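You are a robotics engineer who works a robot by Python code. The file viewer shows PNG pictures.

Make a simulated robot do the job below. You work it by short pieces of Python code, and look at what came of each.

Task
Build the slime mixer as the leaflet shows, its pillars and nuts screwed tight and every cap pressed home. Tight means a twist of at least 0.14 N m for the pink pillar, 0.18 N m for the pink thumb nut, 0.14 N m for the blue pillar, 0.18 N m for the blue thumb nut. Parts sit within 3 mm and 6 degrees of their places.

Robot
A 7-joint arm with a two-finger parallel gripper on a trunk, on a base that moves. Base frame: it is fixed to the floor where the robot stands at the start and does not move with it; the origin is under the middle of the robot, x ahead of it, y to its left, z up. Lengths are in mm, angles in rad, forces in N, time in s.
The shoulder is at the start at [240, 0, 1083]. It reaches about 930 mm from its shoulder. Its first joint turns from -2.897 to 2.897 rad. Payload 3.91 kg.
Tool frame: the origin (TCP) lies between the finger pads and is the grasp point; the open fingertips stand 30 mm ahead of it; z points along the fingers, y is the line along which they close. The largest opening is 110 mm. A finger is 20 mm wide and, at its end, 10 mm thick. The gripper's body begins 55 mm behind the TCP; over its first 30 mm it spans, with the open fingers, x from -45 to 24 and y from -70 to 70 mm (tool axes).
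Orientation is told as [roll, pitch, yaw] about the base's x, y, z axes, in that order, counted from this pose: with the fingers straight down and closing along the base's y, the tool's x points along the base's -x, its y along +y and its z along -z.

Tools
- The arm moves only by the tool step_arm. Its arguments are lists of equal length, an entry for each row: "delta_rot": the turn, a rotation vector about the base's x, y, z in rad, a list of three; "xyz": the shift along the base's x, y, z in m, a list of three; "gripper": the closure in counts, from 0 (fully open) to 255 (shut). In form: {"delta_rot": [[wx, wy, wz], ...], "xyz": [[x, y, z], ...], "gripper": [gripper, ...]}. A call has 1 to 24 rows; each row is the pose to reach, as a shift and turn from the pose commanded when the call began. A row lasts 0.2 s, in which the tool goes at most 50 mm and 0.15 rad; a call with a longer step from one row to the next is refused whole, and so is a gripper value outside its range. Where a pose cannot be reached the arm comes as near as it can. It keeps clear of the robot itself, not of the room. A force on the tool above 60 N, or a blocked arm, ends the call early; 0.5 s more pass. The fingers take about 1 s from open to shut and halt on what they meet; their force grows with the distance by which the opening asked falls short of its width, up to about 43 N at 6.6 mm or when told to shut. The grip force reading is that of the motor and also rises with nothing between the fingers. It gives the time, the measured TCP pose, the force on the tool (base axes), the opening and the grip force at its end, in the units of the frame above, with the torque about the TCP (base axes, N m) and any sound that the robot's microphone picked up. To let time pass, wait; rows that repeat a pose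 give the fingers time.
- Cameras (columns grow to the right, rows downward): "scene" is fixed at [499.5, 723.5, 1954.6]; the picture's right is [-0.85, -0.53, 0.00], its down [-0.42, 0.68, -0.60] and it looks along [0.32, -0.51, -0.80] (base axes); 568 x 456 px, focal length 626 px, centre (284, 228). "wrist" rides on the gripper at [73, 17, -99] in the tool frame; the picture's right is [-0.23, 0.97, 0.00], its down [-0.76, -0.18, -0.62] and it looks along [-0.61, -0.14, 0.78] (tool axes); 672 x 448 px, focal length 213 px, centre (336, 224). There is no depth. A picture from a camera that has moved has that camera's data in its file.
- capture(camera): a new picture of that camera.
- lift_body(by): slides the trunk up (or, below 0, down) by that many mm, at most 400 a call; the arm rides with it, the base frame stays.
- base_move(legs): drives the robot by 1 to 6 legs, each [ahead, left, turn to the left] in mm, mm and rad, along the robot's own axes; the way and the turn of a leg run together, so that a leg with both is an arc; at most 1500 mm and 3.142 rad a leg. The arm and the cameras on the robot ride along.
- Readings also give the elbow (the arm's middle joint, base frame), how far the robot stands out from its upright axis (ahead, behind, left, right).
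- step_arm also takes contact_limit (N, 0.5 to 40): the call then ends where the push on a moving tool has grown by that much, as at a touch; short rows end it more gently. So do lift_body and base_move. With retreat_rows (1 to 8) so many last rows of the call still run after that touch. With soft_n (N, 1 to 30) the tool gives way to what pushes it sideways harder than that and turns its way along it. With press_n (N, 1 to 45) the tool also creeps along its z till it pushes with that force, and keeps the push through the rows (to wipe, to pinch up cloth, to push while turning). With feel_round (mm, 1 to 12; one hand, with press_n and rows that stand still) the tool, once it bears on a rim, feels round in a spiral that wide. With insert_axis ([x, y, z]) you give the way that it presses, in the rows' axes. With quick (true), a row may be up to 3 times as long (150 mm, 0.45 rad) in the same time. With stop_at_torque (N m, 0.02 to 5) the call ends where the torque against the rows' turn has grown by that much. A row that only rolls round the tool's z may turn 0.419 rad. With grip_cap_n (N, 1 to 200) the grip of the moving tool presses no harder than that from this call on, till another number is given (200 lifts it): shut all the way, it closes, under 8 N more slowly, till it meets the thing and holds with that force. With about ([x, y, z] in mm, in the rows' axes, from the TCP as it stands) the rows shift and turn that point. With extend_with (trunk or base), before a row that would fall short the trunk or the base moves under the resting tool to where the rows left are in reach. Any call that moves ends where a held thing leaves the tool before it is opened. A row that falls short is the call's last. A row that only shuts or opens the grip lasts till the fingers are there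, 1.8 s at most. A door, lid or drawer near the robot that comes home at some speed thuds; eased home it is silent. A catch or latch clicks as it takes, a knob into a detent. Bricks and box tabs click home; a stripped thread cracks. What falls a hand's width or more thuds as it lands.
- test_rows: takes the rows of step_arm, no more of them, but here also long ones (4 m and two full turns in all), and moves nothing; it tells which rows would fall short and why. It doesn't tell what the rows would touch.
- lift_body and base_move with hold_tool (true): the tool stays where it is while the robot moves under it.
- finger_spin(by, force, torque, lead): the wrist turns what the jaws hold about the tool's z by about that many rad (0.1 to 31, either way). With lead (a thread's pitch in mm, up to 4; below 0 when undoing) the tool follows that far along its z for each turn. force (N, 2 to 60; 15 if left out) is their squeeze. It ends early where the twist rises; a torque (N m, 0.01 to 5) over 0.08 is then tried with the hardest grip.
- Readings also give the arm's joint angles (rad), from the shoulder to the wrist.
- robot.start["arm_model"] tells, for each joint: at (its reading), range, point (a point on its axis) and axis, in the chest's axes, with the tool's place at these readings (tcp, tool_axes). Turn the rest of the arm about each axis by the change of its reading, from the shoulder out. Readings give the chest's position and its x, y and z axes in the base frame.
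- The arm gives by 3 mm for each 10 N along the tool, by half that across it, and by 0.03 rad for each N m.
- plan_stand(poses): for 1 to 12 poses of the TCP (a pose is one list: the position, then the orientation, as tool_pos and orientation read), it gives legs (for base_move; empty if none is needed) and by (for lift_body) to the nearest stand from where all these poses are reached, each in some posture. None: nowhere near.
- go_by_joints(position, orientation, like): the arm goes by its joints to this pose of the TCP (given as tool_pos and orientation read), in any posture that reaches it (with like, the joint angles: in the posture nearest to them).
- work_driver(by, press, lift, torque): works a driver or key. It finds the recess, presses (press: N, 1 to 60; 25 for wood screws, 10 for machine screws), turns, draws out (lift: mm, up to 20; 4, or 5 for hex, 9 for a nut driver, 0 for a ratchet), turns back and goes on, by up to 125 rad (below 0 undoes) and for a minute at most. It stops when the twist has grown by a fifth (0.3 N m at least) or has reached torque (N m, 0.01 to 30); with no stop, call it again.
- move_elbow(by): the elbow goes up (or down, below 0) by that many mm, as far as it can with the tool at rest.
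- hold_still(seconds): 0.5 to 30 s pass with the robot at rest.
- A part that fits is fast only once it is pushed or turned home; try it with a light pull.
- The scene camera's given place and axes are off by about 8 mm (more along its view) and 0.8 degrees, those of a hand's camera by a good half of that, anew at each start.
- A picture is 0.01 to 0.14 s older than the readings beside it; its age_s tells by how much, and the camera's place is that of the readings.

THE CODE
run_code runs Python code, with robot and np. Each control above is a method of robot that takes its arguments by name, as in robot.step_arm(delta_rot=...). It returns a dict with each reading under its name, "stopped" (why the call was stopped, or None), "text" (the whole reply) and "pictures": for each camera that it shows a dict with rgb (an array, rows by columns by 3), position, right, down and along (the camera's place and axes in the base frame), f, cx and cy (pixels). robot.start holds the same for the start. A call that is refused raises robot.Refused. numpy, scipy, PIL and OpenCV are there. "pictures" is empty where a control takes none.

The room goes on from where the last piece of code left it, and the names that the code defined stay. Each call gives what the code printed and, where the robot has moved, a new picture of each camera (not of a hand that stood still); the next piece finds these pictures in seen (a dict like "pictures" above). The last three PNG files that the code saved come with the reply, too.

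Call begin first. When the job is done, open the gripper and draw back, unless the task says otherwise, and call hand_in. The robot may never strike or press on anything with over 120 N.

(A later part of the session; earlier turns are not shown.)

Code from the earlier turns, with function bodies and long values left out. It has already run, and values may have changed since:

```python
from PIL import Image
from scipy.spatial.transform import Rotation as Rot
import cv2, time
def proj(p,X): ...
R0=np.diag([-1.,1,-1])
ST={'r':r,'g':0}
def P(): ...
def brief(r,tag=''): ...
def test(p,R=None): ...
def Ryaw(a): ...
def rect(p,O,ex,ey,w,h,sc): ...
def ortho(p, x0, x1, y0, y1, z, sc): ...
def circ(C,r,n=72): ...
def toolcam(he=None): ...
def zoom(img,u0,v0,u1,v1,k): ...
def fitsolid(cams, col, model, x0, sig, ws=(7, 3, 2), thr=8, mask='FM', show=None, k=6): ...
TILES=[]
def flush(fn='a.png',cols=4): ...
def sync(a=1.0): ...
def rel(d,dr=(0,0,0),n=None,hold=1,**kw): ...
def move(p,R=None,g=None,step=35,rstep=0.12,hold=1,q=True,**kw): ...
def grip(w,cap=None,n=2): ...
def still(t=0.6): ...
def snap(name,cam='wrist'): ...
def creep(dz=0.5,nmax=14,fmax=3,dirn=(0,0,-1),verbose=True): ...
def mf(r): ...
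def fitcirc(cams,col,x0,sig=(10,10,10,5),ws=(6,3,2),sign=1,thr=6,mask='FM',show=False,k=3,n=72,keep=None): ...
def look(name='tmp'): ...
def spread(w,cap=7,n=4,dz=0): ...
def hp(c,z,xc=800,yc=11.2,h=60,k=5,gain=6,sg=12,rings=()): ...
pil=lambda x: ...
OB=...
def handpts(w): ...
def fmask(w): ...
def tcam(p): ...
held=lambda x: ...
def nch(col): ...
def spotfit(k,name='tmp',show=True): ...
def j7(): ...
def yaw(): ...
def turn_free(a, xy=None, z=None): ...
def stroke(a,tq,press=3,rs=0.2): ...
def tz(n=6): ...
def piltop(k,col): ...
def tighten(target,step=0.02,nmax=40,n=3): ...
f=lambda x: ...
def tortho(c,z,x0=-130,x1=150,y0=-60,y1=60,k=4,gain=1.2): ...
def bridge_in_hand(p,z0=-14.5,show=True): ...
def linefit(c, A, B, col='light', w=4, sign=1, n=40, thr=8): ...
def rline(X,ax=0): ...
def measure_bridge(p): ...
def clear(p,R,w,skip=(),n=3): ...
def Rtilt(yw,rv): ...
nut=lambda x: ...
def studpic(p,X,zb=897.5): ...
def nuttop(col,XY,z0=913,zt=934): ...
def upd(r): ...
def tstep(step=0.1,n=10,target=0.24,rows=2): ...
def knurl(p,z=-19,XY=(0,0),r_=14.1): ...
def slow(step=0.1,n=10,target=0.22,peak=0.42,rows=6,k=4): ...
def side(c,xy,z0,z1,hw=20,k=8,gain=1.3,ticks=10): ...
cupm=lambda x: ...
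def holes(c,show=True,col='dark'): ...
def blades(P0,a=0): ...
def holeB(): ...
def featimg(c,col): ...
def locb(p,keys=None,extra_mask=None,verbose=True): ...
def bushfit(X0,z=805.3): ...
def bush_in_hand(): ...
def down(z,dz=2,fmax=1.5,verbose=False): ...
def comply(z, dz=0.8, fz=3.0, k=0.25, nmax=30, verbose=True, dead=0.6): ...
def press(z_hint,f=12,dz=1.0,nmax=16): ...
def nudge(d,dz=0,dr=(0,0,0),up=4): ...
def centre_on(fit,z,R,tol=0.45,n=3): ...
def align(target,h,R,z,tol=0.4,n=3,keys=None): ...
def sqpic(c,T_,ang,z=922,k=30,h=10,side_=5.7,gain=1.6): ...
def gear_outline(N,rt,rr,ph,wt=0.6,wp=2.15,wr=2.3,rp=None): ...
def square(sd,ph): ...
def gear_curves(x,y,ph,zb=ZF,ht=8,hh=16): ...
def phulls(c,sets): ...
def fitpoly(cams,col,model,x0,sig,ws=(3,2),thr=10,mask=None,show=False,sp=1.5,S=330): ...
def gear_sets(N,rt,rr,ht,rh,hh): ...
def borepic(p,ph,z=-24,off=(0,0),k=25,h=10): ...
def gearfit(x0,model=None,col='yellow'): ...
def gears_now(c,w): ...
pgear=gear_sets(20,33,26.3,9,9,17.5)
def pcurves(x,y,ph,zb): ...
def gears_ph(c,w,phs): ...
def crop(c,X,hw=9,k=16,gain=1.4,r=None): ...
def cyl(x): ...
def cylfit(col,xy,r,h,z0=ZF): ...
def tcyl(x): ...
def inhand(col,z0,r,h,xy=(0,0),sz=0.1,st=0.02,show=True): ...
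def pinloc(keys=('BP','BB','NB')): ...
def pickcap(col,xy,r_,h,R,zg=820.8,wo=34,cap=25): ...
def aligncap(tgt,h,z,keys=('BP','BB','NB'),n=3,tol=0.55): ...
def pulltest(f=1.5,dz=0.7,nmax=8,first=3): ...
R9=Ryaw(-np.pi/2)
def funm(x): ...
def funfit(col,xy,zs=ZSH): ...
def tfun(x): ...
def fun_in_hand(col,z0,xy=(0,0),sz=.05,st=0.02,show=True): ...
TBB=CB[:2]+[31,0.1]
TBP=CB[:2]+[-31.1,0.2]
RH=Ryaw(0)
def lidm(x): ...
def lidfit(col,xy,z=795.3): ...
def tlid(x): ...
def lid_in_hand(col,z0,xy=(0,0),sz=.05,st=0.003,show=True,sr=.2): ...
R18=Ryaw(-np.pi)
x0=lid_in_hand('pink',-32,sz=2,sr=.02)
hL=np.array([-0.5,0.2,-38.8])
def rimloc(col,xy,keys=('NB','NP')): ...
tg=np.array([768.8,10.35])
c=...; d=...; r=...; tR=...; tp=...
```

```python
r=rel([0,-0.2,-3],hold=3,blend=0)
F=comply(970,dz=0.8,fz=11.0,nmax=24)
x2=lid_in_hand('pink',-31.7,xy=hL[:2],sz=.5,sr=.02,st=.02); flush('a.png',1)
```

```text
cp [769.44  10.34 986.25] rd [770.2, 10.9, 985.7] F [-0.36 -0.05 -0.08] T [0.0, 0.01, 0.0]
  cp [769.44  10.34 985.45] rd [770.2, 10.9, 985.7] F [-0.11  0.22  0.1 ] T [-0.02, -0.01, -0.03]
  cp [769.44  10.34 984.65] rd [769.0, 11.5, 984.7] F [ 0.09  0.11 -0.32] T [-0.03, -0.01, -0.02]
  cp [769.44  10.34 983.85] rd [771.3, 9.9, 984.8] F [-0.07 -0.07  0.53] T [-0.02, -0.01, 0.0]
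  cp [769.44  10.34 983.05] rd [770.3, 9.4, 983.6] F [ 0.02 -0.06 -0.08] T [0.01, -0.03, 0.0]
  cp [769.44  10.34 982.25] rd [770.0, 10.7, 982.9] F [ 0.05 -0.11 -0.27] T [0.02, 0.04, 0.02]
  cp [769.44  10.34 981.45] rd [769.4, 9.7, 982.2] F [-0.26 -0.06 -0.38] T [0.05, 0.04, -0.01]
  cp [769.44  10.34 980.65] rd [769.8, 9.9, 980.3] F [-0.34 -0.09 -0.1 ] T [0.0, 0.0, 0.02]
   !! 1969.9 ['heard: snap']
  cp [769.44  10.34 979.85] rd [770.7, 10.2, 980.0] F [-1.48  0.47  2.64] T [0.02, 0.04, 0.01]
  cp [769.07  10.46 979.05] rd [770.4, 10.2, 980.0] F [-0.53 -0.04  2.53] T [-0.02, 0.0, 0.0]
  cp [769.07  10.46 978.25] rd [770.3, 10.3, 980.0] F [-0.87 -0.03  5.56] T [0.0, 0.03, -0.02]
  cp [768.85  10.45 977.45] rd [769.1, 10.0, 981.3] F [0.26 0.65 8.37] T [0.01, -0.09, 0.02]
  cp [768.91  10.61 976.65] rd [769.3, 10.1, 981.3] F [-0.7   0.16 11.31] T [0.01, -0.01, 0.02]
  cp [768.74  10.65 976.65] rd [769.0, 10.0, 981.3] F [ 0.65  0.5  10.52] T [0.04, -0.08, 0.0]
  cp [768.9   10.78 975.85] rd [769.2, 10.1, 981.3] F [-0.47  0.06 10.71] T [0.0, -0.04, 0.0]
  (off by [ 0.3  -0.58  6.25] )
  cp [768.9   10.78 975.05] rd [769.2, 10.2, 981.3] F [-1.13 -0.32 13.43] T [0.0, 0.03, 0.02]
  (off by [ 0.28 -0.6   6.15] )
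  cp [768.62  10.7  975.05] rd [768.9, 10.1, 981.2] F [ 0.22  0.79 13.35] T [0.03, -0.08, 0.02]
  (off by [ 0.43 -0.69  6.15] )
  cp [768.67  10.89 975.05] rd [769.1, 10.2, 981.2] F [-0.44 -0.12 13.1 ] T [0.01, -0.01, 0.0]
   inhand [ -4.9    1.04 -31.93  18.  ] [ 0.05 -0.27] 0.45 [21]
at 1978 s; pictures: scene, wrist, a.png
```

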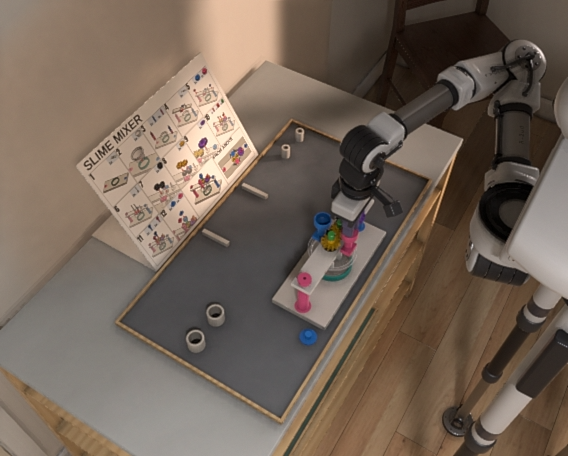

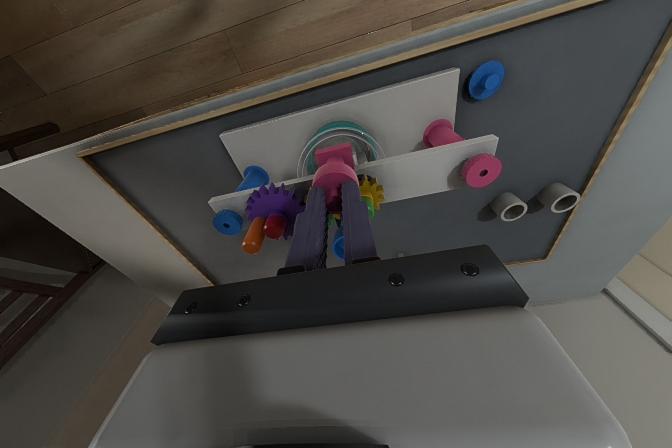

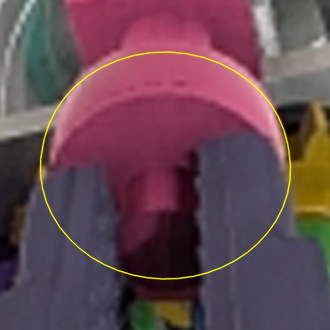

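```python
r=rel([0,0,4.2],n=2,hold=3,blend=0); print(mf(r),r['tool_pos'])
r=grip(24,n=3); brief(r); sync()
r=rel([0,0,45],n=8,hold=2); brief(r)
OB['fp']=(*TBP,18,948); OB['kp']=(*TBP,7,960)
r=grip(60,cap=200,n=1)
tp,tR,c=locb(snap('al'),('NB','NP'))
TILES.append(crop(c,[768.8,10.35,947.7],hw=27.5,k=12,r=(18,))); TILES.append(crop(c,[768.8,10.35,959.2],hw=27.5,k=12,r=(7,))); flush('a.png',2)
x,e,ne=fitsolid([c],'blue',lidm,[756,190,795.5,18,1.8],[5,5,.03,.3,.03],mask=fmask(60),ws=(7,3,2)); print(x,e,ne); XL=x[:2]
for t in (0,0.15,0.2,0.25,0.3):
    R=Rtilt(-np.pi/2,[-t,0,0]); p=np.array([*XL,799])-R[:,2]*30; print(t,p,clear(p,R,40,n=3),R[:,2])
for dy in (30,40,50):
    for a in (-90,0): print(dy,a,clear([XL[0],XL[1]+dy,827],Ryaw(np.radians(a)),44,n=2))
```

```text
[-0.17  0.27  5.2 ] [769.4, 10.2, 981.3]
 t 1980.5 p [769.4, 10.2, 981.6] o [0.001, -0.001, -0.003] F [-0.8, 0.9, 0.5] T [0.0, -0.02, -0.03] w 23.8 ff 0.0 stop None
    mean force: [-0.11, -0.27, -0.05] | joints allow a turn about the tool's z of: [0.698, -1.222]
 t 1982.6 p [768.3, 11.2, 1024.6] o [0.001, -0.001, -0.003] F [-0.2, -0.2, -0.3] T [-0.01, 0.01, 0.01] w 23.8 ff 0.1 stop None
    mean force: [0.05, 0.04, -0.2] | joints allow a turn about the tool's z of: [0.349, -1.222]
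   loc [-1.86  0.56 -0.49] [0.1 1.9 2.1] {'NP': 48} res 0.13
[755.77 188.5  795.5   18.11   1.8 ] 0.06607768789501733 [51]
0 [755.77 188.5  829.  ] [(-8.5, 'bridge'), (-6.3, 'pinkpil'), (22.5, 'plate')] [ 0.  0. -1.]
0.15 [755.77 192.98 828.66] [(4.7, 'bridge'), (6.2, 'pinkpil'), (22.6, 'plate')] [ 0.   -0.15 -0.99]
0.2 [755.77 194.46 828.4 ] [(9.3, 'bridge'), (10.7, 'pinkpil'), (22.7, 'plate')] [ 0.   -0.2  -0.98]
0.25 [755.77 195.92 828.07] [(13.9, 'bridge'), (15.3, 'pinkpil'), (22.8, 'plate')] [ 0.   -0.25 -0.97]
0.3 [755.77 197.36 827.66] [(18.6, 'bridge'), (19.9, 'pinkpil'), (22.9, 'plate')] [ 0.   -0.3  -0.96]
30 -90 [(12.6, 'pinkpil'), (18.9, 'bridge')]
30 0 [(-3.5, 'bridge'), (-2.5, 'pinkpil')]
40 -90 [(22.6, 'pinkpil'), (26.2, 'bridge')]
40 0 [(2.9, 'pinkpil'), (6.5, 'bridge')]
50 -90 [(32.5, 'pinkpil'), (34.9, 'bridge')]
50 0 [(12.7, 'pinkpil'), (16.5, 'bridge')]
at 1984 s; pictures: scene, wrist, a.png
```

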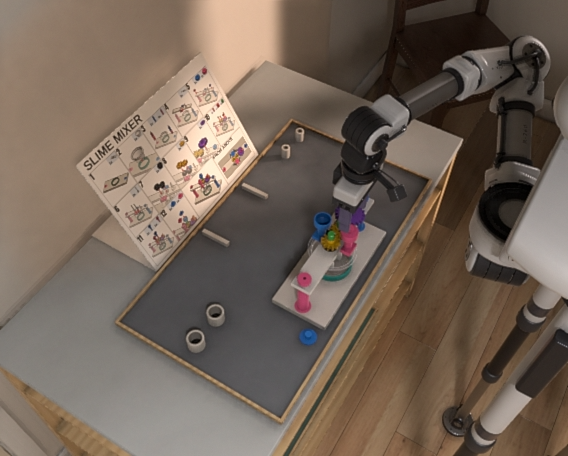

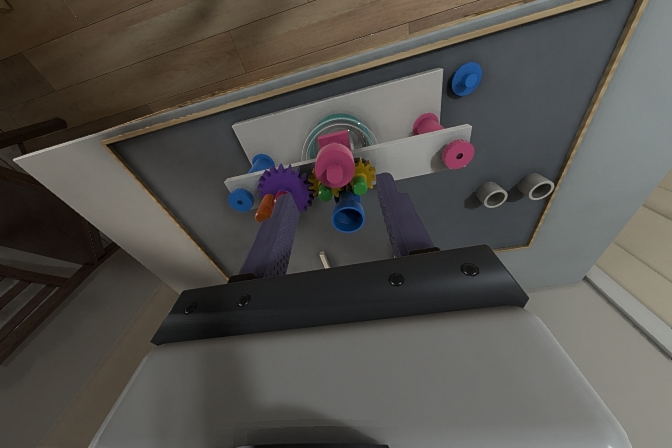

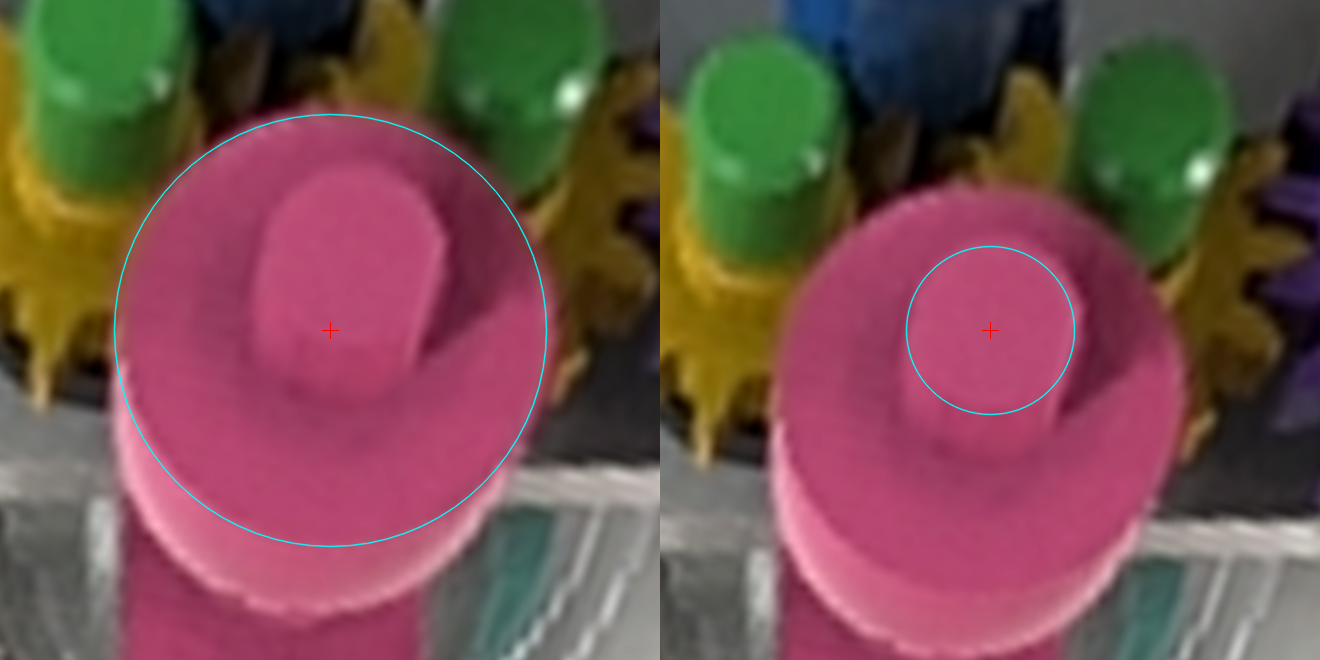

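```python
RT_=Rtilt(-np.pi/2,[-0.25,0,0]); pg=np.array([*XL,799.8])-RT_[:,2]*30
pa=pg-RT_[:,2]*35
r=move([780,230,1025],RH); r=turn_free(-np.pi/2-yaw(),z=1025)
r=move([760,250,930],R9); r=grip(30,n=1)
r=move([756,235,890],RT_); print(test(pa,RT_),test(pg,RT_))
print([clear(np.array([756,235,890])*(1-t)+pa*t,RT_,30,n=1) for t in (0,.5,1)],[clear(pa*(1-t)+pg*t,RT_,30,n=1) for t in (0,.5,1)])
r=move(pa,RT_,step=15,hold=4); brief(r); sync(.5)
c=look(); x,e,ne=fitsolid([c],'blue',lidm,[*XL,795.5,18,1.8],[3,3,1,.03,.03],mask=fmask(30),ws=(7,3,2),show=True); print(x,e,ne); flush('a.png',1)
```

```text
every row is in reach every row is in reach
[[(65.9, 'bridge')], [(48.5, 'pinkpil')], [(28.3, 'pinkpil')]] [[(28.3, 'pinkpil')], [(19.5, 'pinkpil')], [(13.9, 'bridge')]]
 t 1992.3 p [755.2, 203.4, 862.5] o [0.001, -0.244, -1.565] F [-0.2, 0.2, -0.6] T [-0.03, 0.01, -0.05] w 29.7 ff 0.1 stop None
    mean force: [-0.25, -0.07, -0.27] | joints allow a turn about the tool's z of: [2.793, -3.316]
[756.99 188.53 796.01  18.     1.8 ] 0.20920909106189356 [57]
at 1992 s; pictures: scene, wrist, a.png
```

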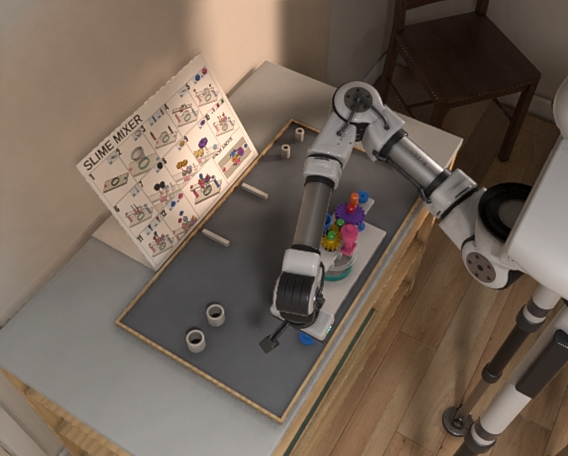

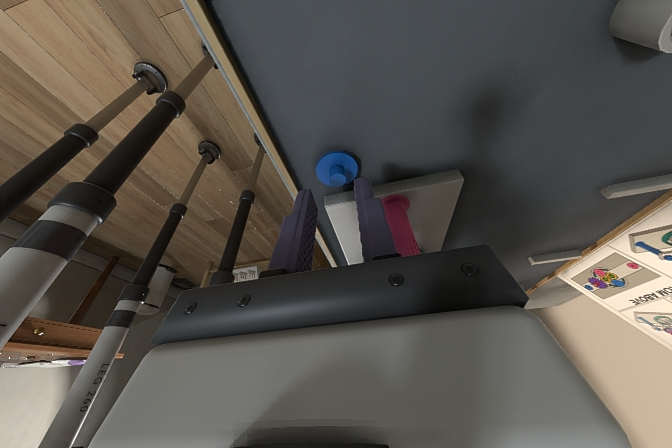

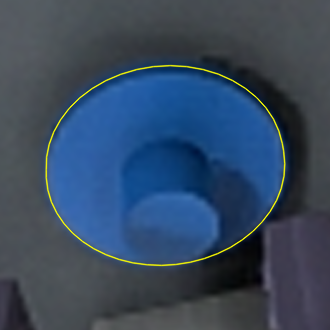

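```python
pg=np.array([x[0],x[1]-0.6,x[2]+4.2])-RT_[:,2]*30
r=move(pg-RT_[:,2]*5,RT_,step=6,hold=3,contact_limit=4); print(mf(r),r['stopped'])
c=look(); x,e,ne=fitsolid([c],'blue',lidm,[*x[:3],18,1.8],[3,3,1,.03,.03],mask=fmask(30),ws=(5,3,2),show=True); print(x,e,ne)
pg=np.array([x[0],x[1]-0.6,x[2]+4.2])-RT_[:,2]*30; print(pg-ST['cp'])
r=move(pg,RT_,step=2,hold=3); brief(r)
c=look(); x,e,ne=fitsolid([c],'blue',lidm,[*x[:3],18,1.8],[3,3,1,.03,.03],mask=fmask(30),ws=(5,3,2),show=True); print(x,e,ne, 'tip',ST['cp']+RT_[:,2]*30)
flush('a.png',2)
if np.linalg.norm(mf(r))<1.5:
    r=grip(0,cap=12,n=2); brief(r)
    r=rel([0,1,4],n=2,hold=1,blend=0); r=rel([3,41,0],n=6,hold=2,blend=0); print(mf(r))
    o=creep(1.0,7,1.5)
```

```text
[ 0.25 -0.1  -0.05] None
[757.06 190.2  796.87  18.     1.8 ] 0.36674646466241256 [42]
[ 0.32  0.13 -3.74]
 t 1995.4 p [757.2, 198.1, 831.2] o [-0.002, -0.253, -1.571] F [1.1, -0.5, 0.3] T [-0.02, 0.02, -0.02] w 29.7 ff 0.1 stop None
    mean force: [0.41, -0.35, -0.26] | joints allow a turn about the tool's z of: [2.618, -3.316]
[756.29 191.66 797.46  18.     1.8 ] 0.2541138482335583 [40] tip [757.09 189.82 801.29]
 t 1997.4 p [757.1, 198.1, 831.3] o [-0.002, -0.253, -1.569] F [0.6, -0.2, 0.1] T [-0.01, 0.0, 0.0] w 13.0 ff 11.9 stop None
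    mean force: [-0.07, -0.01, 0.0] | joints allow a turn about the tool's z of: [2.618, -3.316]
[ 0.18  0.2  -0.21]
  cp [760.09 239.24 833.35] rd [761.9, 239.2, 833.8] F [-0.18 -0.08 -0.05] T [0.01, -0.01, -0.01]
  cp [760.09 239.24 832.35] rd [761.1, 238.8, 833.4] F [-0.22  0.23 -0.29] T [0.02, 0.0, -0.02]
  cp [760.09 239.24 831.35] rd [759.6, 240.3, 831.2] F [ 0.16  0.36 -0.19] T [0.0, 0.0, 0.01]
  cp [760.09 239.24 830.35] rd [760.5, 239.7, 830.9] F [ 0.12 -0.51  0.74] T [-0.02, 0.02, -0.01]
  cp [760.09 239.24 829.35] rd [760.5, 239.7, 830.9] F [ 0.49 -0.21  2.95] T [-0.03, 0.0, 0.05]
at 2004 s; pictures: scene, wrist, a.png
```

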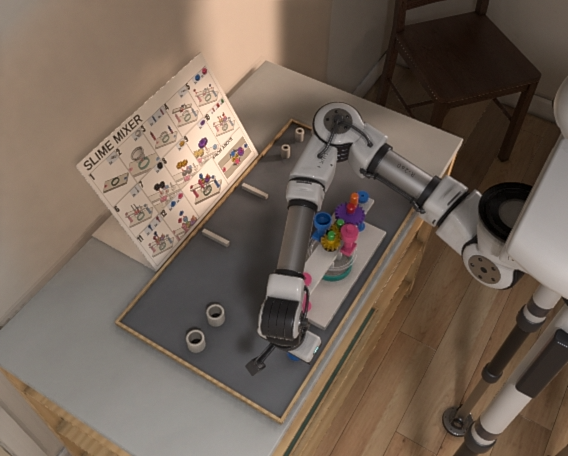

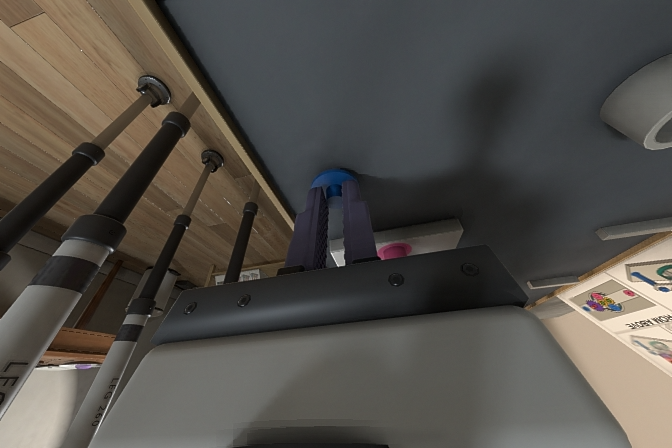

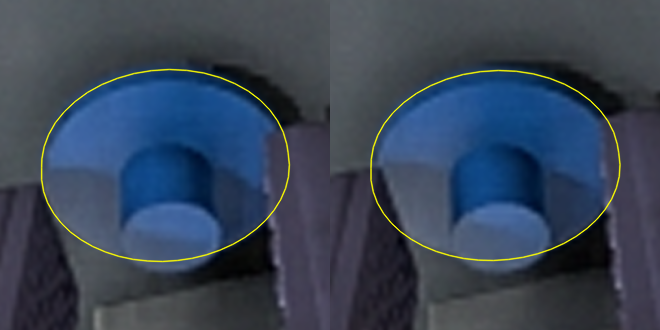

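```python
r=rel([0,0,0.8],hold=2,blend=0); r=grip(44,n=3); sync()
r=rel(-RT_[:,2]*30,n=5,hold=1)
print(clear([760,232,827],R9,44,n=3))
r=move([760,232,858],R9,step=10,rstep=0.06,hold=3); brief(r)
xy=centre_on(lidfit('blue',(760,232),z=795.5),843,R9,n=2,tol=0.6)
r=move([*ST['cp'][:2],831],R9,step=6,hold=2); ok=down(828,dz=1.5); print(P())
x0=lid_in_hand('blue',795.5-ST['cp'][2],sz=2,sr=.02); flush('a.png',1)
```

```text
[(26.1, 'pinkpil'), (29.2, 'bridge'), (66.0, 'plate')]
 t 2009.5 p [760.0, 232.9, 858.3] o [0.001, -0.001, -1.571] F [0.3, 0.5, -1.1] T [0.0, -0.03, -0.01] w 43.9 ff 0.0 stop None
    mean force: [0.06, -0.02, 0.05] | joints allow a turn about the tool's z of: [2.793, -3.316]
     fit [760.17 231.11  17.97] 0.1 [65]
   centre [760.17 231.11] [ 0.17 -1.07]
     fit [760.29 231.52  18.05] 0.1 [70]
   centre [760.29 231.52] [0.13 0.41]
   down: z 828.0 F [0.18 0.18 0.55] max 0.61
[758.9 230.5 828.6]
   inhand [ -1.45   0.78 -32.31  18.  ] [0.04 0.  ] 0.09 [72]
at 2014 s; pictures: scene, wrist, a.png
```

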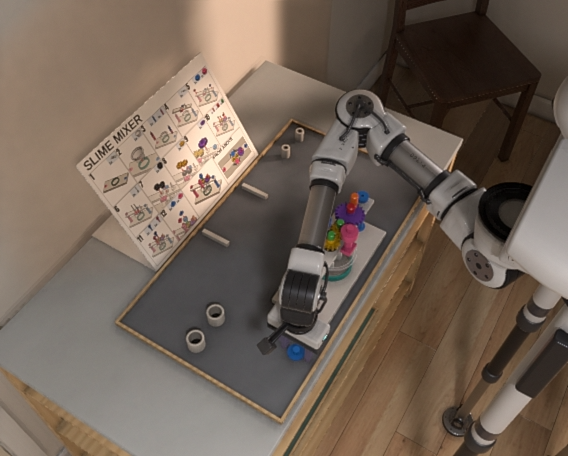

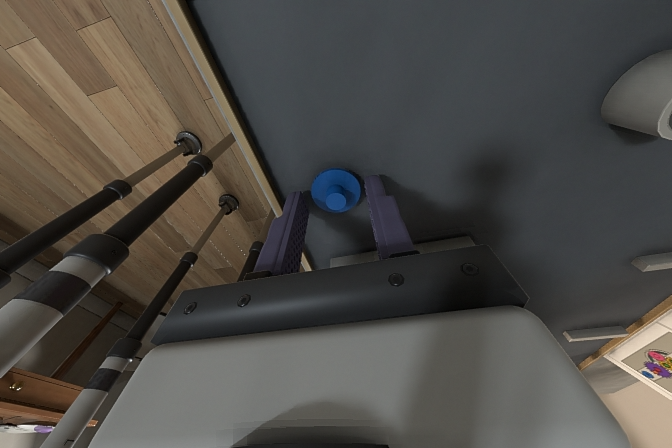

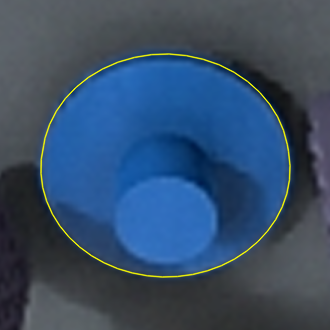

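```python
r=grip(0,cap=25,n=2); brief(r)
r=rel([0,0,6],n=2,hold=1); r=rel([0,5,45],hold=3); brief(r)
x2=lid_in_hand('blue',x0[2],xy=[x0[0],0.2],sz=.2,sr=.02,st=.02)
hL=np.array([(x0[0]+x2[0])/2,x2[1],x0[2]-7.1]); print(hL)
r=move([775,240,1030],R9); r=turn_free(0-yaw(),z=1030)
r=move([832,90,1030],RH,step=25); r=move([832,10.6,1030],RH,step=20,hold=4); brief(r)
print(clear([832,10.6,980],RH,24,skip=('fb',),n=3))
tp,tR,c,x=rimloc('blue',(830.7,10.85),keys=('NB','NP')); print(tp)
TILES.append(crop(c,[830.7,10.85,945.5],hw=27.5,k=6,r=(16,18))); flush('a.png',3)
```

```text
t 2015.9 p [758.9, 230.5, 828.7] o [0.001, -0.001, -1.571] F [-0.6, -0.7, 0.9] T [0.0, 0.02, -0.02] w 12.5 ff 22.5 stop None
    mean force: [0.0, 0.19, 0.13] | joints allow a turn about the tool's z of: [2.618, -3.316]
 t 2017.8 p [759.5, 236.7, 878.5] o [0.001, -0.001, -1.571] F [0.0, -0.1, -0.1] T [0.01, 0.01, -0.02] w 12.5 ff 22.3 stop None
    mean force: [0.06, 0.05, 0.35] | joints allow a turn about the tool's z of: [2.793, -3.316]
   inhand [ -1.81  -0.   -32.32  18.  ] [ 0.62 -1.08] 0.15 [32]
[ -1.63  -0.   -39.41]
 t 2025.1 p [832.6, 9.8, 1030.6] o [-0.002, 0.002, -0.002] F [-0.7, -0.5, -0.1] T [-0.01, 0.0, 0.0] w 12.5 ff 22.4 stop None
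    mean force: [0.18, -0.44, 0.17] | joints allow a turn about the tool's z of: [1.571, -1.047]
[(18.4, 'capA'), (19.4, 'capB'), (24.2, 'whB')]
   loc [-1.03 -0.42 -0.14] [-0.1  0.9 -2.5] {'NB': 48, 'NP': 48} res 0.15
   inner rim [831.2   11.12 945.5   15.63] 0.06 [45]
[ 831.09   10.02 1029.98]
at 2025 s; pictures: scene, wrist, a.png
```

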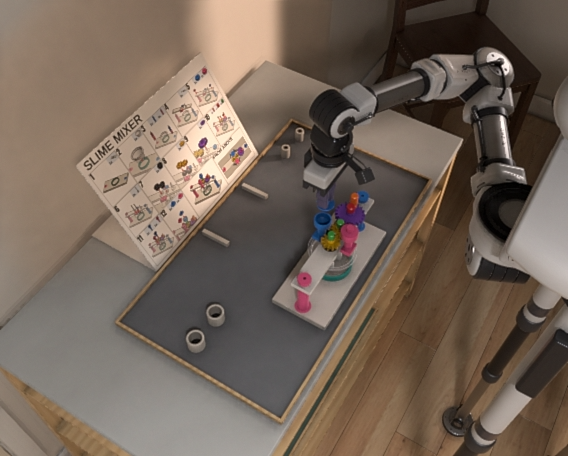

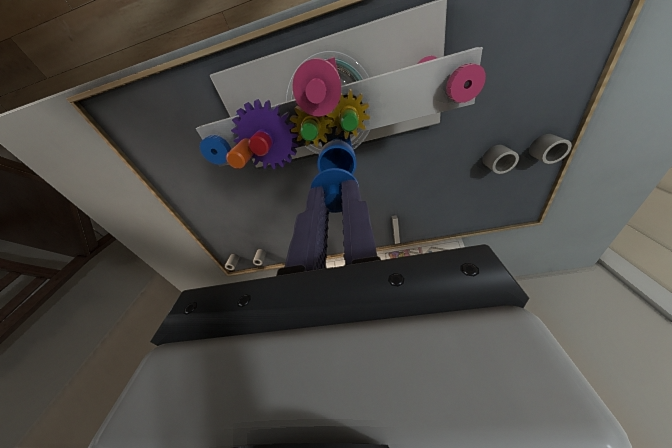

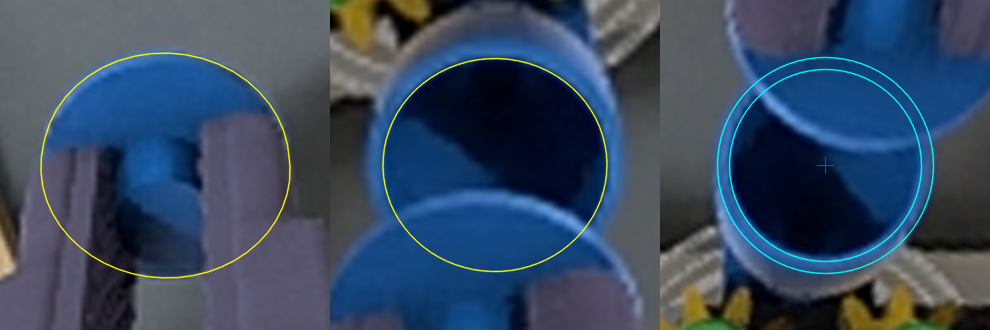

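```python
tg=np.array([831.0,11.0])
d=tg-(tp+tR@R0@hL)[:2]; r=rel([d[0],d[1],990.5-tp[2]],n=8,hold=3,blend=0); print(mf(r))
for i in range(3):
    tp,tR,c,x=rimloc('blue',tg,keys=('NB','NP')); d=tg-(tp+tR@R0@hL)[:2]; print('err',d,'direct',x[:2]-(tp+tR@R0@hL)[:2],tp, Rot.from_matrix(tR@RH.T).as_rotvec()*1000)
    if np.linalg.norm(d)<0.7 or i==2: break
    r=nudge(d*0.8,990-tp[2],up=2)
ST['cp']=tp.copy(); flush('a.png',3)
if np.linalg.norm(d)<1.3:
    r=rel([d[0]*.5,d[1]*.5,-2.5],hold=3,blend=0)
    F=comply(970,dz=0.8,fz=11.0,nmax=24,dead=1.0)
```

```text
[-0.2  -0.11 -0.33]
   loc [-0.61  0.35 -1.58] [ 1.  -0.  -3.6] {'NB': 48, 'NP': 48} res 0.10
   inner rim [831.12  11.17 945.5   16.  ] 0.04 [18]
err [-0.46 -0.8 ] direct [-0.33 -0.63] [833.1   11.78 989.07] [ 0.58  0.38 -3.99]
   loc [-1.11  0.4  -1.48] [ 0.9  0.3 -3.1] {'NB': 48, 'NP': 48} res 0.16
   inner rim [831.04  11.02 945.5   16.01] 0.09 [17]
err [ 0.42 -0.21] direct [ 0.46 -0.19] [832.23  11.19 990.1 ] [ 0.47  0.7  -3.55]
  cp [832.44  11.08 986.8 ] rd [833.4, 11.5, 986.7] F [-0.31 -0.21  0.18] T [0.0, 0.0, 0.01]
  cp [832.44  11.08 986.  ] rd [833.4, 11.4, 986.7] F [-0.05 -0.06  0.4 ] T [0.01, 0.04, -0.02]
  cp [832.44  11.08 985.2 ] rd [832.9, 11.3, 986.2] F [-0.09 -0.08 -0.27] T [0.0, 0.0, 0.03]
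  cp [832.44  11.08 984.4 ] rd [832.9, 11.8, 984.4] F [ 0.09 -0.19 -0.3 ] T [-0.01, 0.02, 0.0]
  cp [832.44  11.08 983.6 ] rd [833.5, 10.9, 984.7] F [-0.11 -0.19 -0.04] T [-0.01, -0.02, 0.0]
  cp [832.44  11.08 982.8 ] rd [833.1, 11.5, 984.4] F [ 0.14 -0.35  0.03] T [0.05, -0.01, 0.01]
  cp [832.44  11.08 982.  ] rd [833.4, 11.3, 982.2] F [ 0.04  0.04 -0.17] T [0.01, 0.02, -0.01]
  cp [832.44  11.08 981.2 ] rd [833.4, 11.2, 982.2] F [ 0.05 -0.02 -0.15] T [0.01, 0.01, 0.01]
  cp [832.44  11.08 980.4 ] rd [833.4, 11.5, 981.7] F [-0.16 -0.06  0.01] T [0.01, 0.0, 0.01]
   !! 2038.4 ['heard: snap']
  cp [832.44  11.08 979.6 ] rd [834.2, 12.4, 980.9] F [-0.23 -0.06  0.67] T [-0.02, 0.01, -0.02]
  cp [832.44  11.08 978.8 ] rd [834.1, 12.4, 980.8] F [-0.72  0.14  3.19] T [0.03, 0.03, -0.02]
  cp [832.44  11.08 978.  ] rd [834.0, 12.4, 980.8] F [-0.46 -0.16  5.27] T [-0.03, -0.04, -0.02]
  cp [832.44  11.08 977.2 ] rd [833.9, 12.4, 980.7] F [0.07 0.35 7.67] T [0.01, 0.04, -0.02]
  cp [832.44  11.08 976.4 ] rd [833.9, 12.4, 980.7] F [-0.3  -0.1   6.99] T [-0.02, 0.03, -0.01]
  cp [832.44  11.08 975.6 ] rd [834.1, 12.0, 980.7] F [-1.29  1.31 11.87] T [0.08, 0.08, -0.01]
  cp [832.12  11.41 975.6 ] rd [834.0, 12.2, 980.7] F [-0.36  0.27 10.44] T [-0.01, 0.05, 0.02]
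  (off by [1.78 0.89 5.9 ] )
  cp [832.12  11.41 974.8 ] rd [833.9, 12.3, 980.7] F [ 0.01 -0.34 12.59] T [-0.02, 0.0, 0.01]
at 2045 s; pictures: scene, wrist, a.png
```

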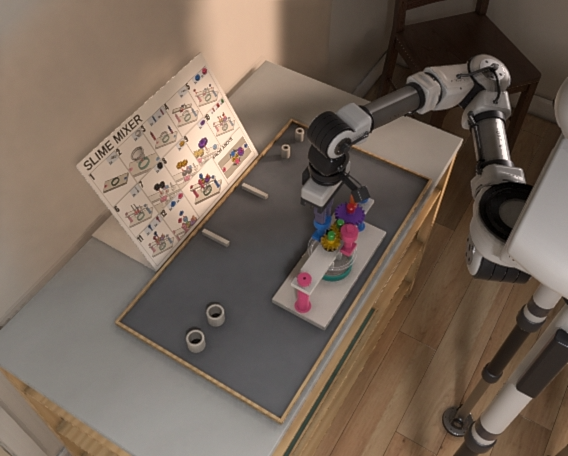

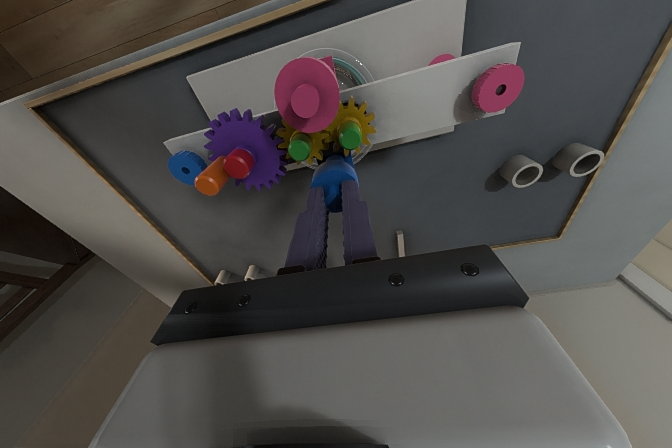

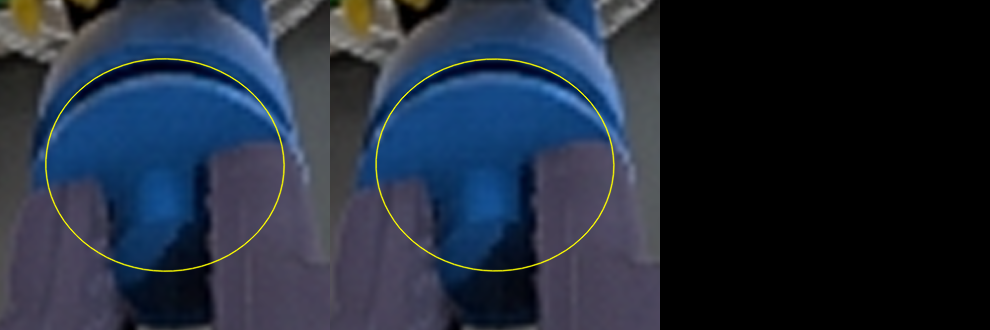

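```python
r=rel([0,0,4.2],n=2,hold=3,blend=0); print(mf(r),r['tool_pos'])
r=grip(24,n=3); brief(r); sync()
r=rel([0,0,50],n=8,hold=2); brief(r)
OB['fb']=(*TBB,18,948); OB['kb']=(*TBB,7,960)
r=grip(110,cap=200,n=1)
EV=[]
r=move([870,0,1030],RH,hold=4); tp,tR,c=locb(snap('e'),('NB','NP')); EV.append(c)
Image.fromarray(np.clip(ortho(c,725,875,-145,165,915,4.5)*1.3,0,255).astype(np.uint8)).save('a.png')
g=gears_ph(c,110,(13,-1))
x,e,ne=fitpoly([c],'purple',pgear,[800.1,-55,905.7,np.radians(-81.3)],[2,2,.05,.06],mask=fmask(110),thr=10); print(x[:3],np.degrees(x[3]))
for col,T_ in (('blue',TBB),('pink',TBP)):
    x,e,ne=fitcirc([c],col,[*T_,947.7,18],sig=(2,2,.05,.3),mask=fmask(110)); print(col,x[:2]-T_,x[3],e,ne)
```

```text
[-0.1  -0.15  4.65] [833.9, 12.3, 980.8]
 t 2047.4 p [834.0, 12.3, 981.0] o [-0.001, 0.002, -0.005] F [0.8, 0.0, 0.5] T [0.0, 0.03, -0.03] w 23.7 ff 0.1 stop None
    mean force: [0.01, -0.21, 0.19] | joints allow a turn about the tool's z of: [2.443, -1.047]
 t 2049.5 p [832.7, 12.2, 1028.4] o [-0.001, 0.002, -0.005] F [0.1, 0.6, 0.2] T [-0.02, 0.02, 0.02] w 23.7 ff 0.1 stop None
    mean force: [0.39, 0.33, -0.17] | joints allow a turn about the tool's z of: [1.571, -1.047]
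   loc [-0.8  -0.5  -1.38] [-1.6 -0.1  2.5] {'NB': 46, 'NP': 48} res 0.14
[  0.39   0.51 905.69] 12.2 0.32 [182]
[  0.37   0.27 905.69] -1.3 0.21 [145]
[800.24 -54.42 905.67] -80.75035528543867
blue [0.85 0.04] 18.04530429858171 0.08 [72]
pink [ 0.96 -0.37] 17.926119676673462 0.07 [42]
at 2052 s; pictures: scene, wrist, a.png
```

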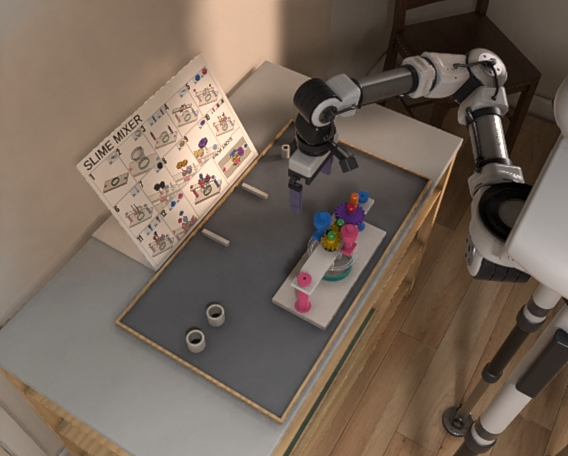

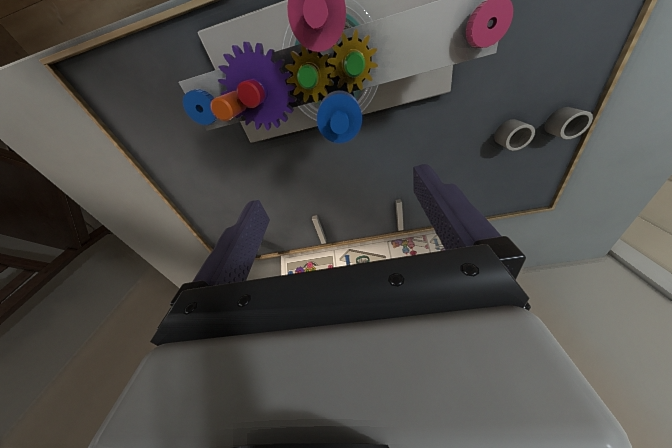

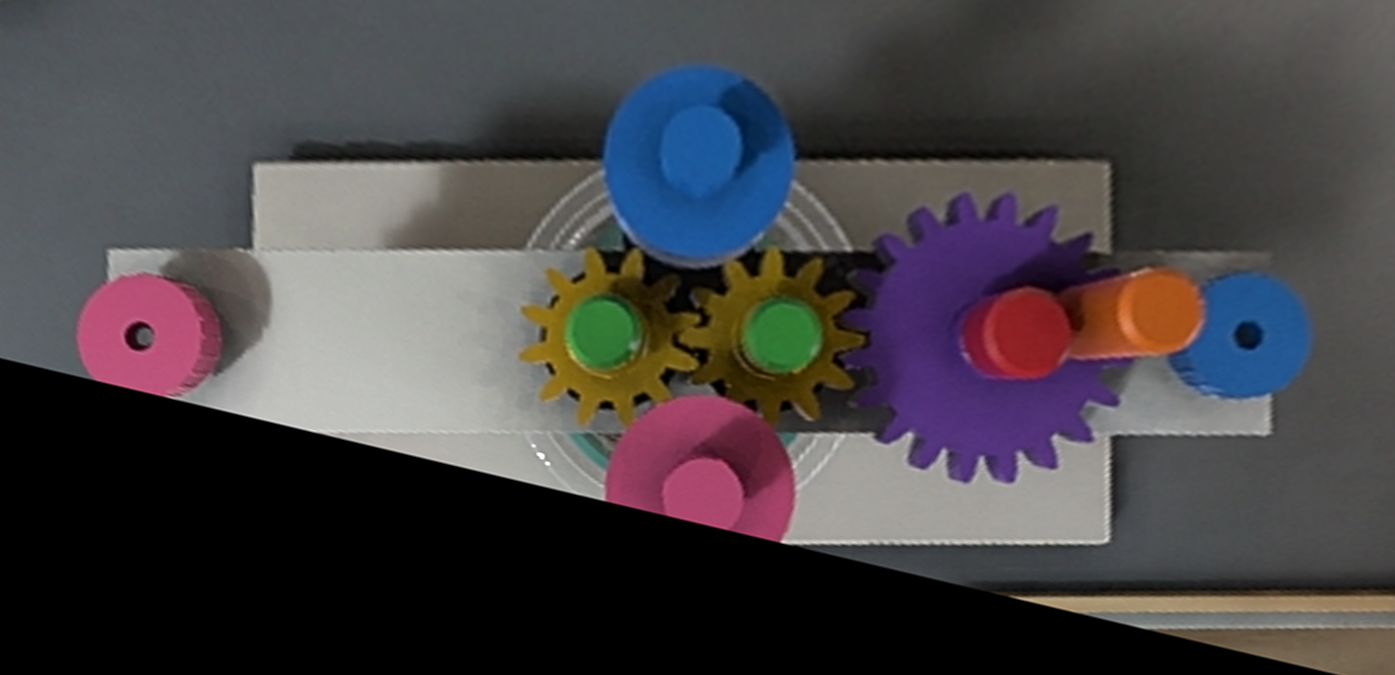

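```python
r=move([950,11,1010],RH); r=turn_free(-np.pi-yaw(),z=1010)
for t in (0.3,0.45,0.6):
    R=Rtilt(-np.pi,[0,t,0]); print(t,test([925,11,905],R),clear([925,11,905],R,110,n=3))
```

```text
0.3 every row is in reach [(54.6, 'fb'), (61.5, 'kb'), (67.7, 'bowl')]
0.45 every row is in reach [(65.2, 'fb'), (65.5, 'bowl'), (68.5, 'brk')]
0.6 every row is in reach [(64.3, 'bowl'), (65.9, 'brk'), (66.7, 'purple')]
at 2056 s; pictures: scene, wrist
```

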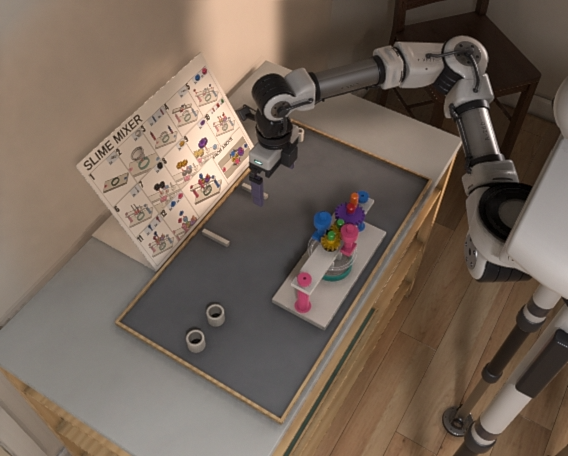

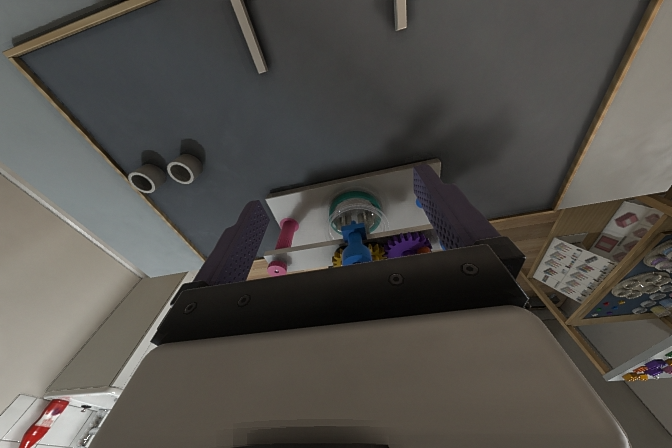

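```python
R=Rtilt(-np.pi,[0,0.6,0]); print(test([915,11,965],R),clear([915,11,965],R,110,n=3))
r=move([915,11,965],R,step=12,rstep=0.07,hold=4); brief(r); sync(.7)
c=look('side1'); print(c['position'])
I=np.clip(rect(c,[800,-150,975],[0,1,0],[0,0,-1],320,200,4.5)*1.5,0,255).astype(np.uint8)
Image.fromarray(I).save('a.png')
r=move([905,11,900],R,step=12,hold=4); brief(r); sync(.7); print(clear(ST['cp'],R,110,n=2))
c=look('side2'); print(c['position'])
I=np.clip(rect(c,[800,-150,945],[0,1,0],[0,0,-1],320,190,4.5)*1.5,0,255).astype(np.uint8)
Image.fromarray(I).save('b.png')
```

```text
every row is in reach [(62.5, 'fb'), (64.6, 'purple'), (73.5, 'kb')]
 t 2059.0 p [913.5, 11.0, 965.3] o [0.001, -0.603, -3.137] F [-0.2, 0.3, 0.0] T [-0.01, 0.02, -0.02] w 109.5 ff 0.0 stop None
    mean force: [-0.17, -0.17, -0.21] | joints allow a turn about the tool's z of: [2.269, -3.84]
[1038.27   -8.73 1004.49]
 t 2061.1 p [905.7, 10.8, 900.2] o [-0.005, -0.597, 3.138] F [0.0, 1.0, 1.0] T [-0.01, 0.02, -0.02] w 109.5 ff 0.1 stop None
    mean force: [-0.08, -0.04, -0.19] | joints allow a turn about the tool's z of: [2.443, -4.014]
[(47.1, 'bowl'), (47.2, 'purple')]
[1029.59  -10.12  939.91]
at 2061 s; pictures: scene, wrist, a.png, b.png
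```

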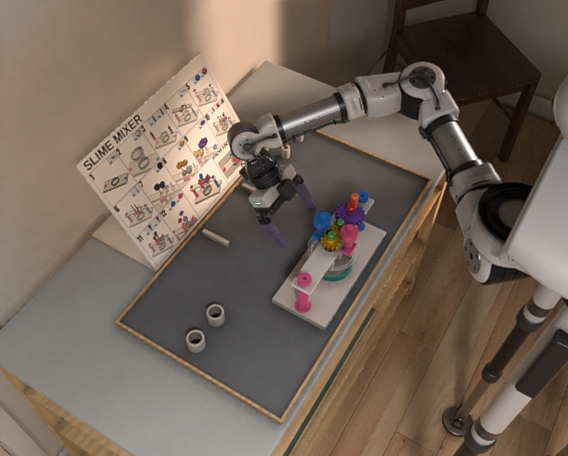

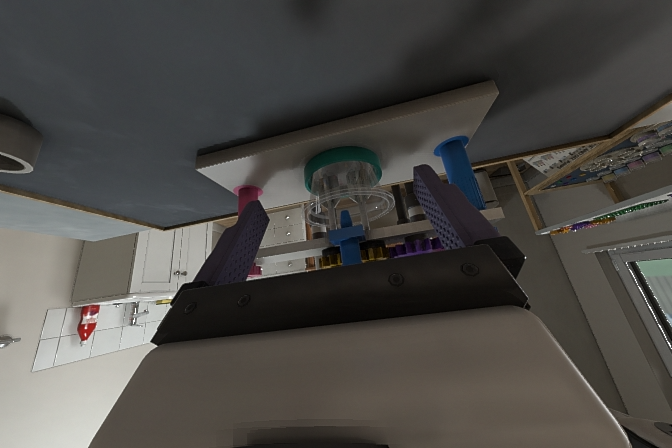

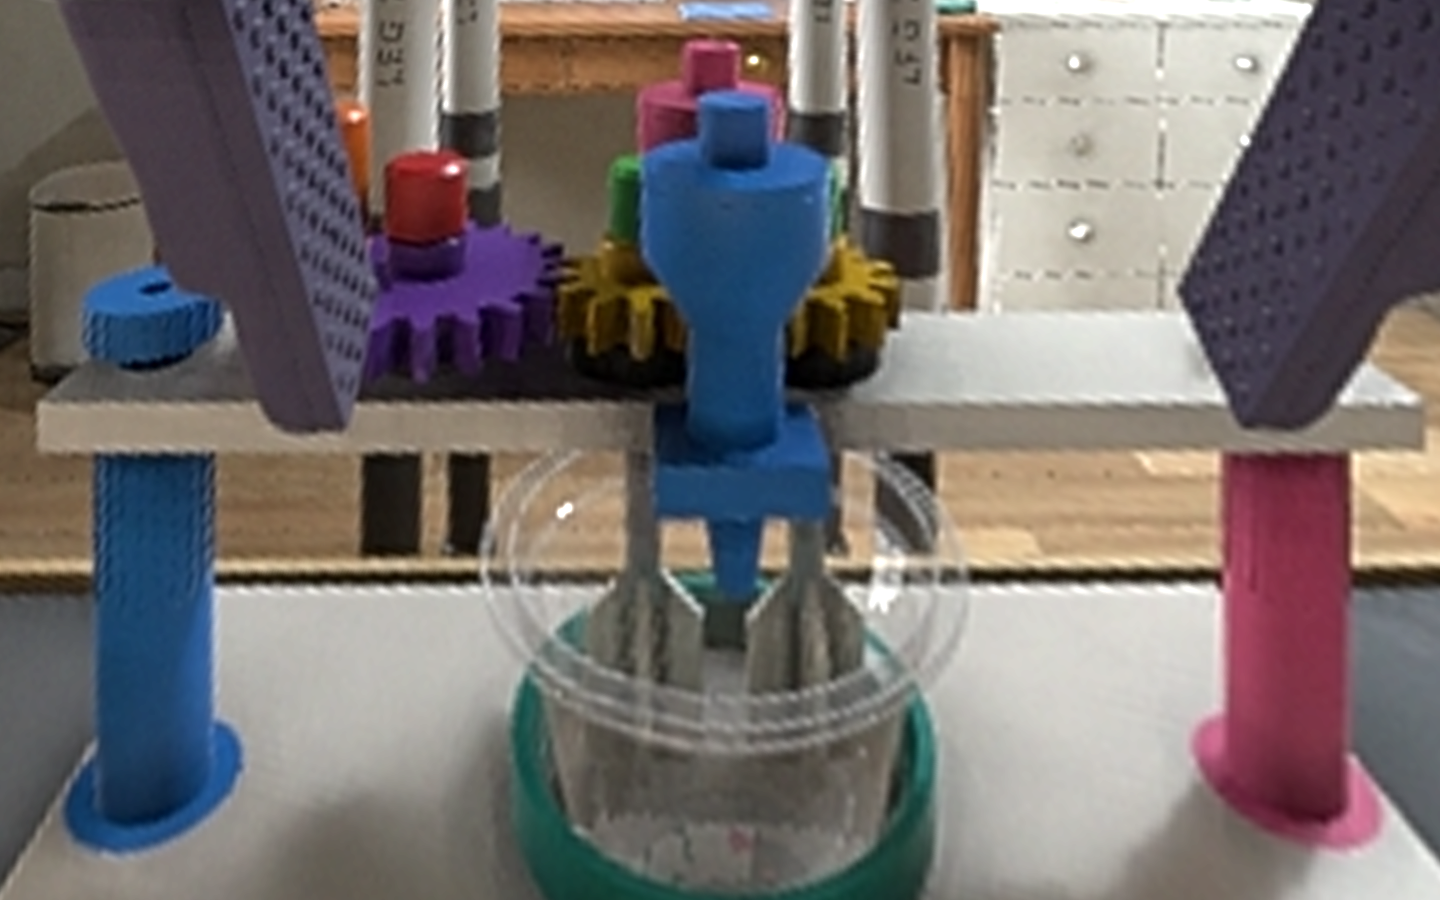

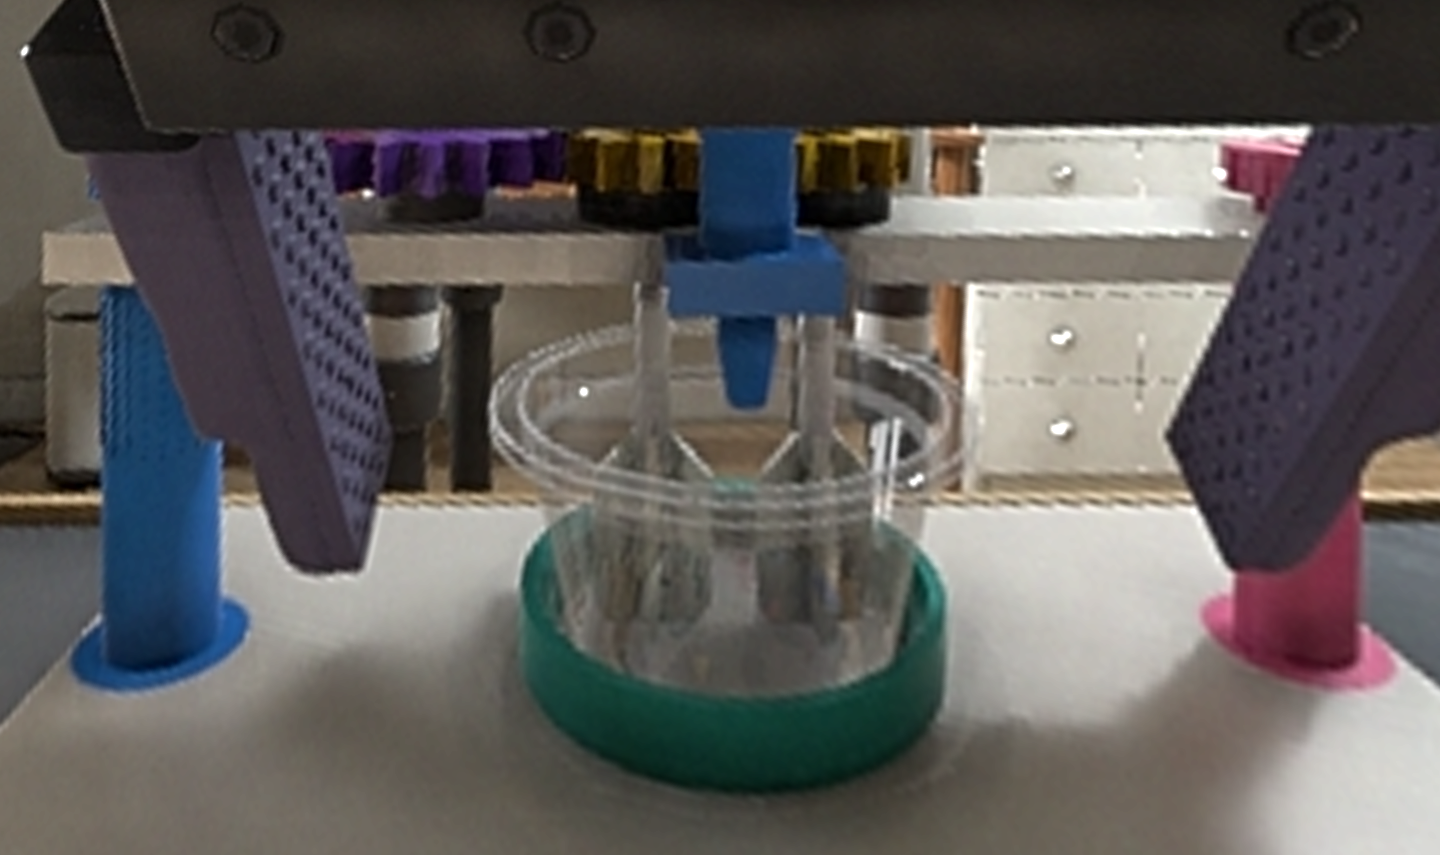

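```python
r=move([945,11,1000],R,step=15)
r=move([950,11,1060],Ryaw(-np.pi),step=15,rstep=0.08)
r=turn_free(np.pi/2,z=1080)
print(test([880,-260,1120],R9))
r=move([880,-260,1120],R9,step=25,hold=3); brief(r)
r=still(2.0); brief(r)
cs=snap('final','scene')
Image.fromarray(zoom(cs['rgb'],110,110,450,430,4)).save('a.png')
Image.fromarray(zoom(robot.start['pictures']['scene']['rgb'],110,110,450,430,4)).save('b.png')
```

```text
every row is in reach
 t 2070.5 p [878.8, -259.9, 1120.6] o [0.004, 0.004, -1.571] F [0.2, 0.0, 1.3] T [0.01, 0.02, 0.01] w 109.5 ff 0.0 stop None
    mean force: [-0.02, -0.12, -0.11] | joints allow a turn about the tool's z of: [0.349, -1.745]
 t 2072.5 p [878.9, -259.6, 1120.6] o [0.004, 0.002, -1.571] F [0.0, 0.9, -0.4] T [-0.01, -0.02, 0.01] w 109.5 ff 0.0 stop None
    mean force: [0.04, -0.12, 0.09]
at 2073 s; pictures: scene, wrist, a.png, b.png
```

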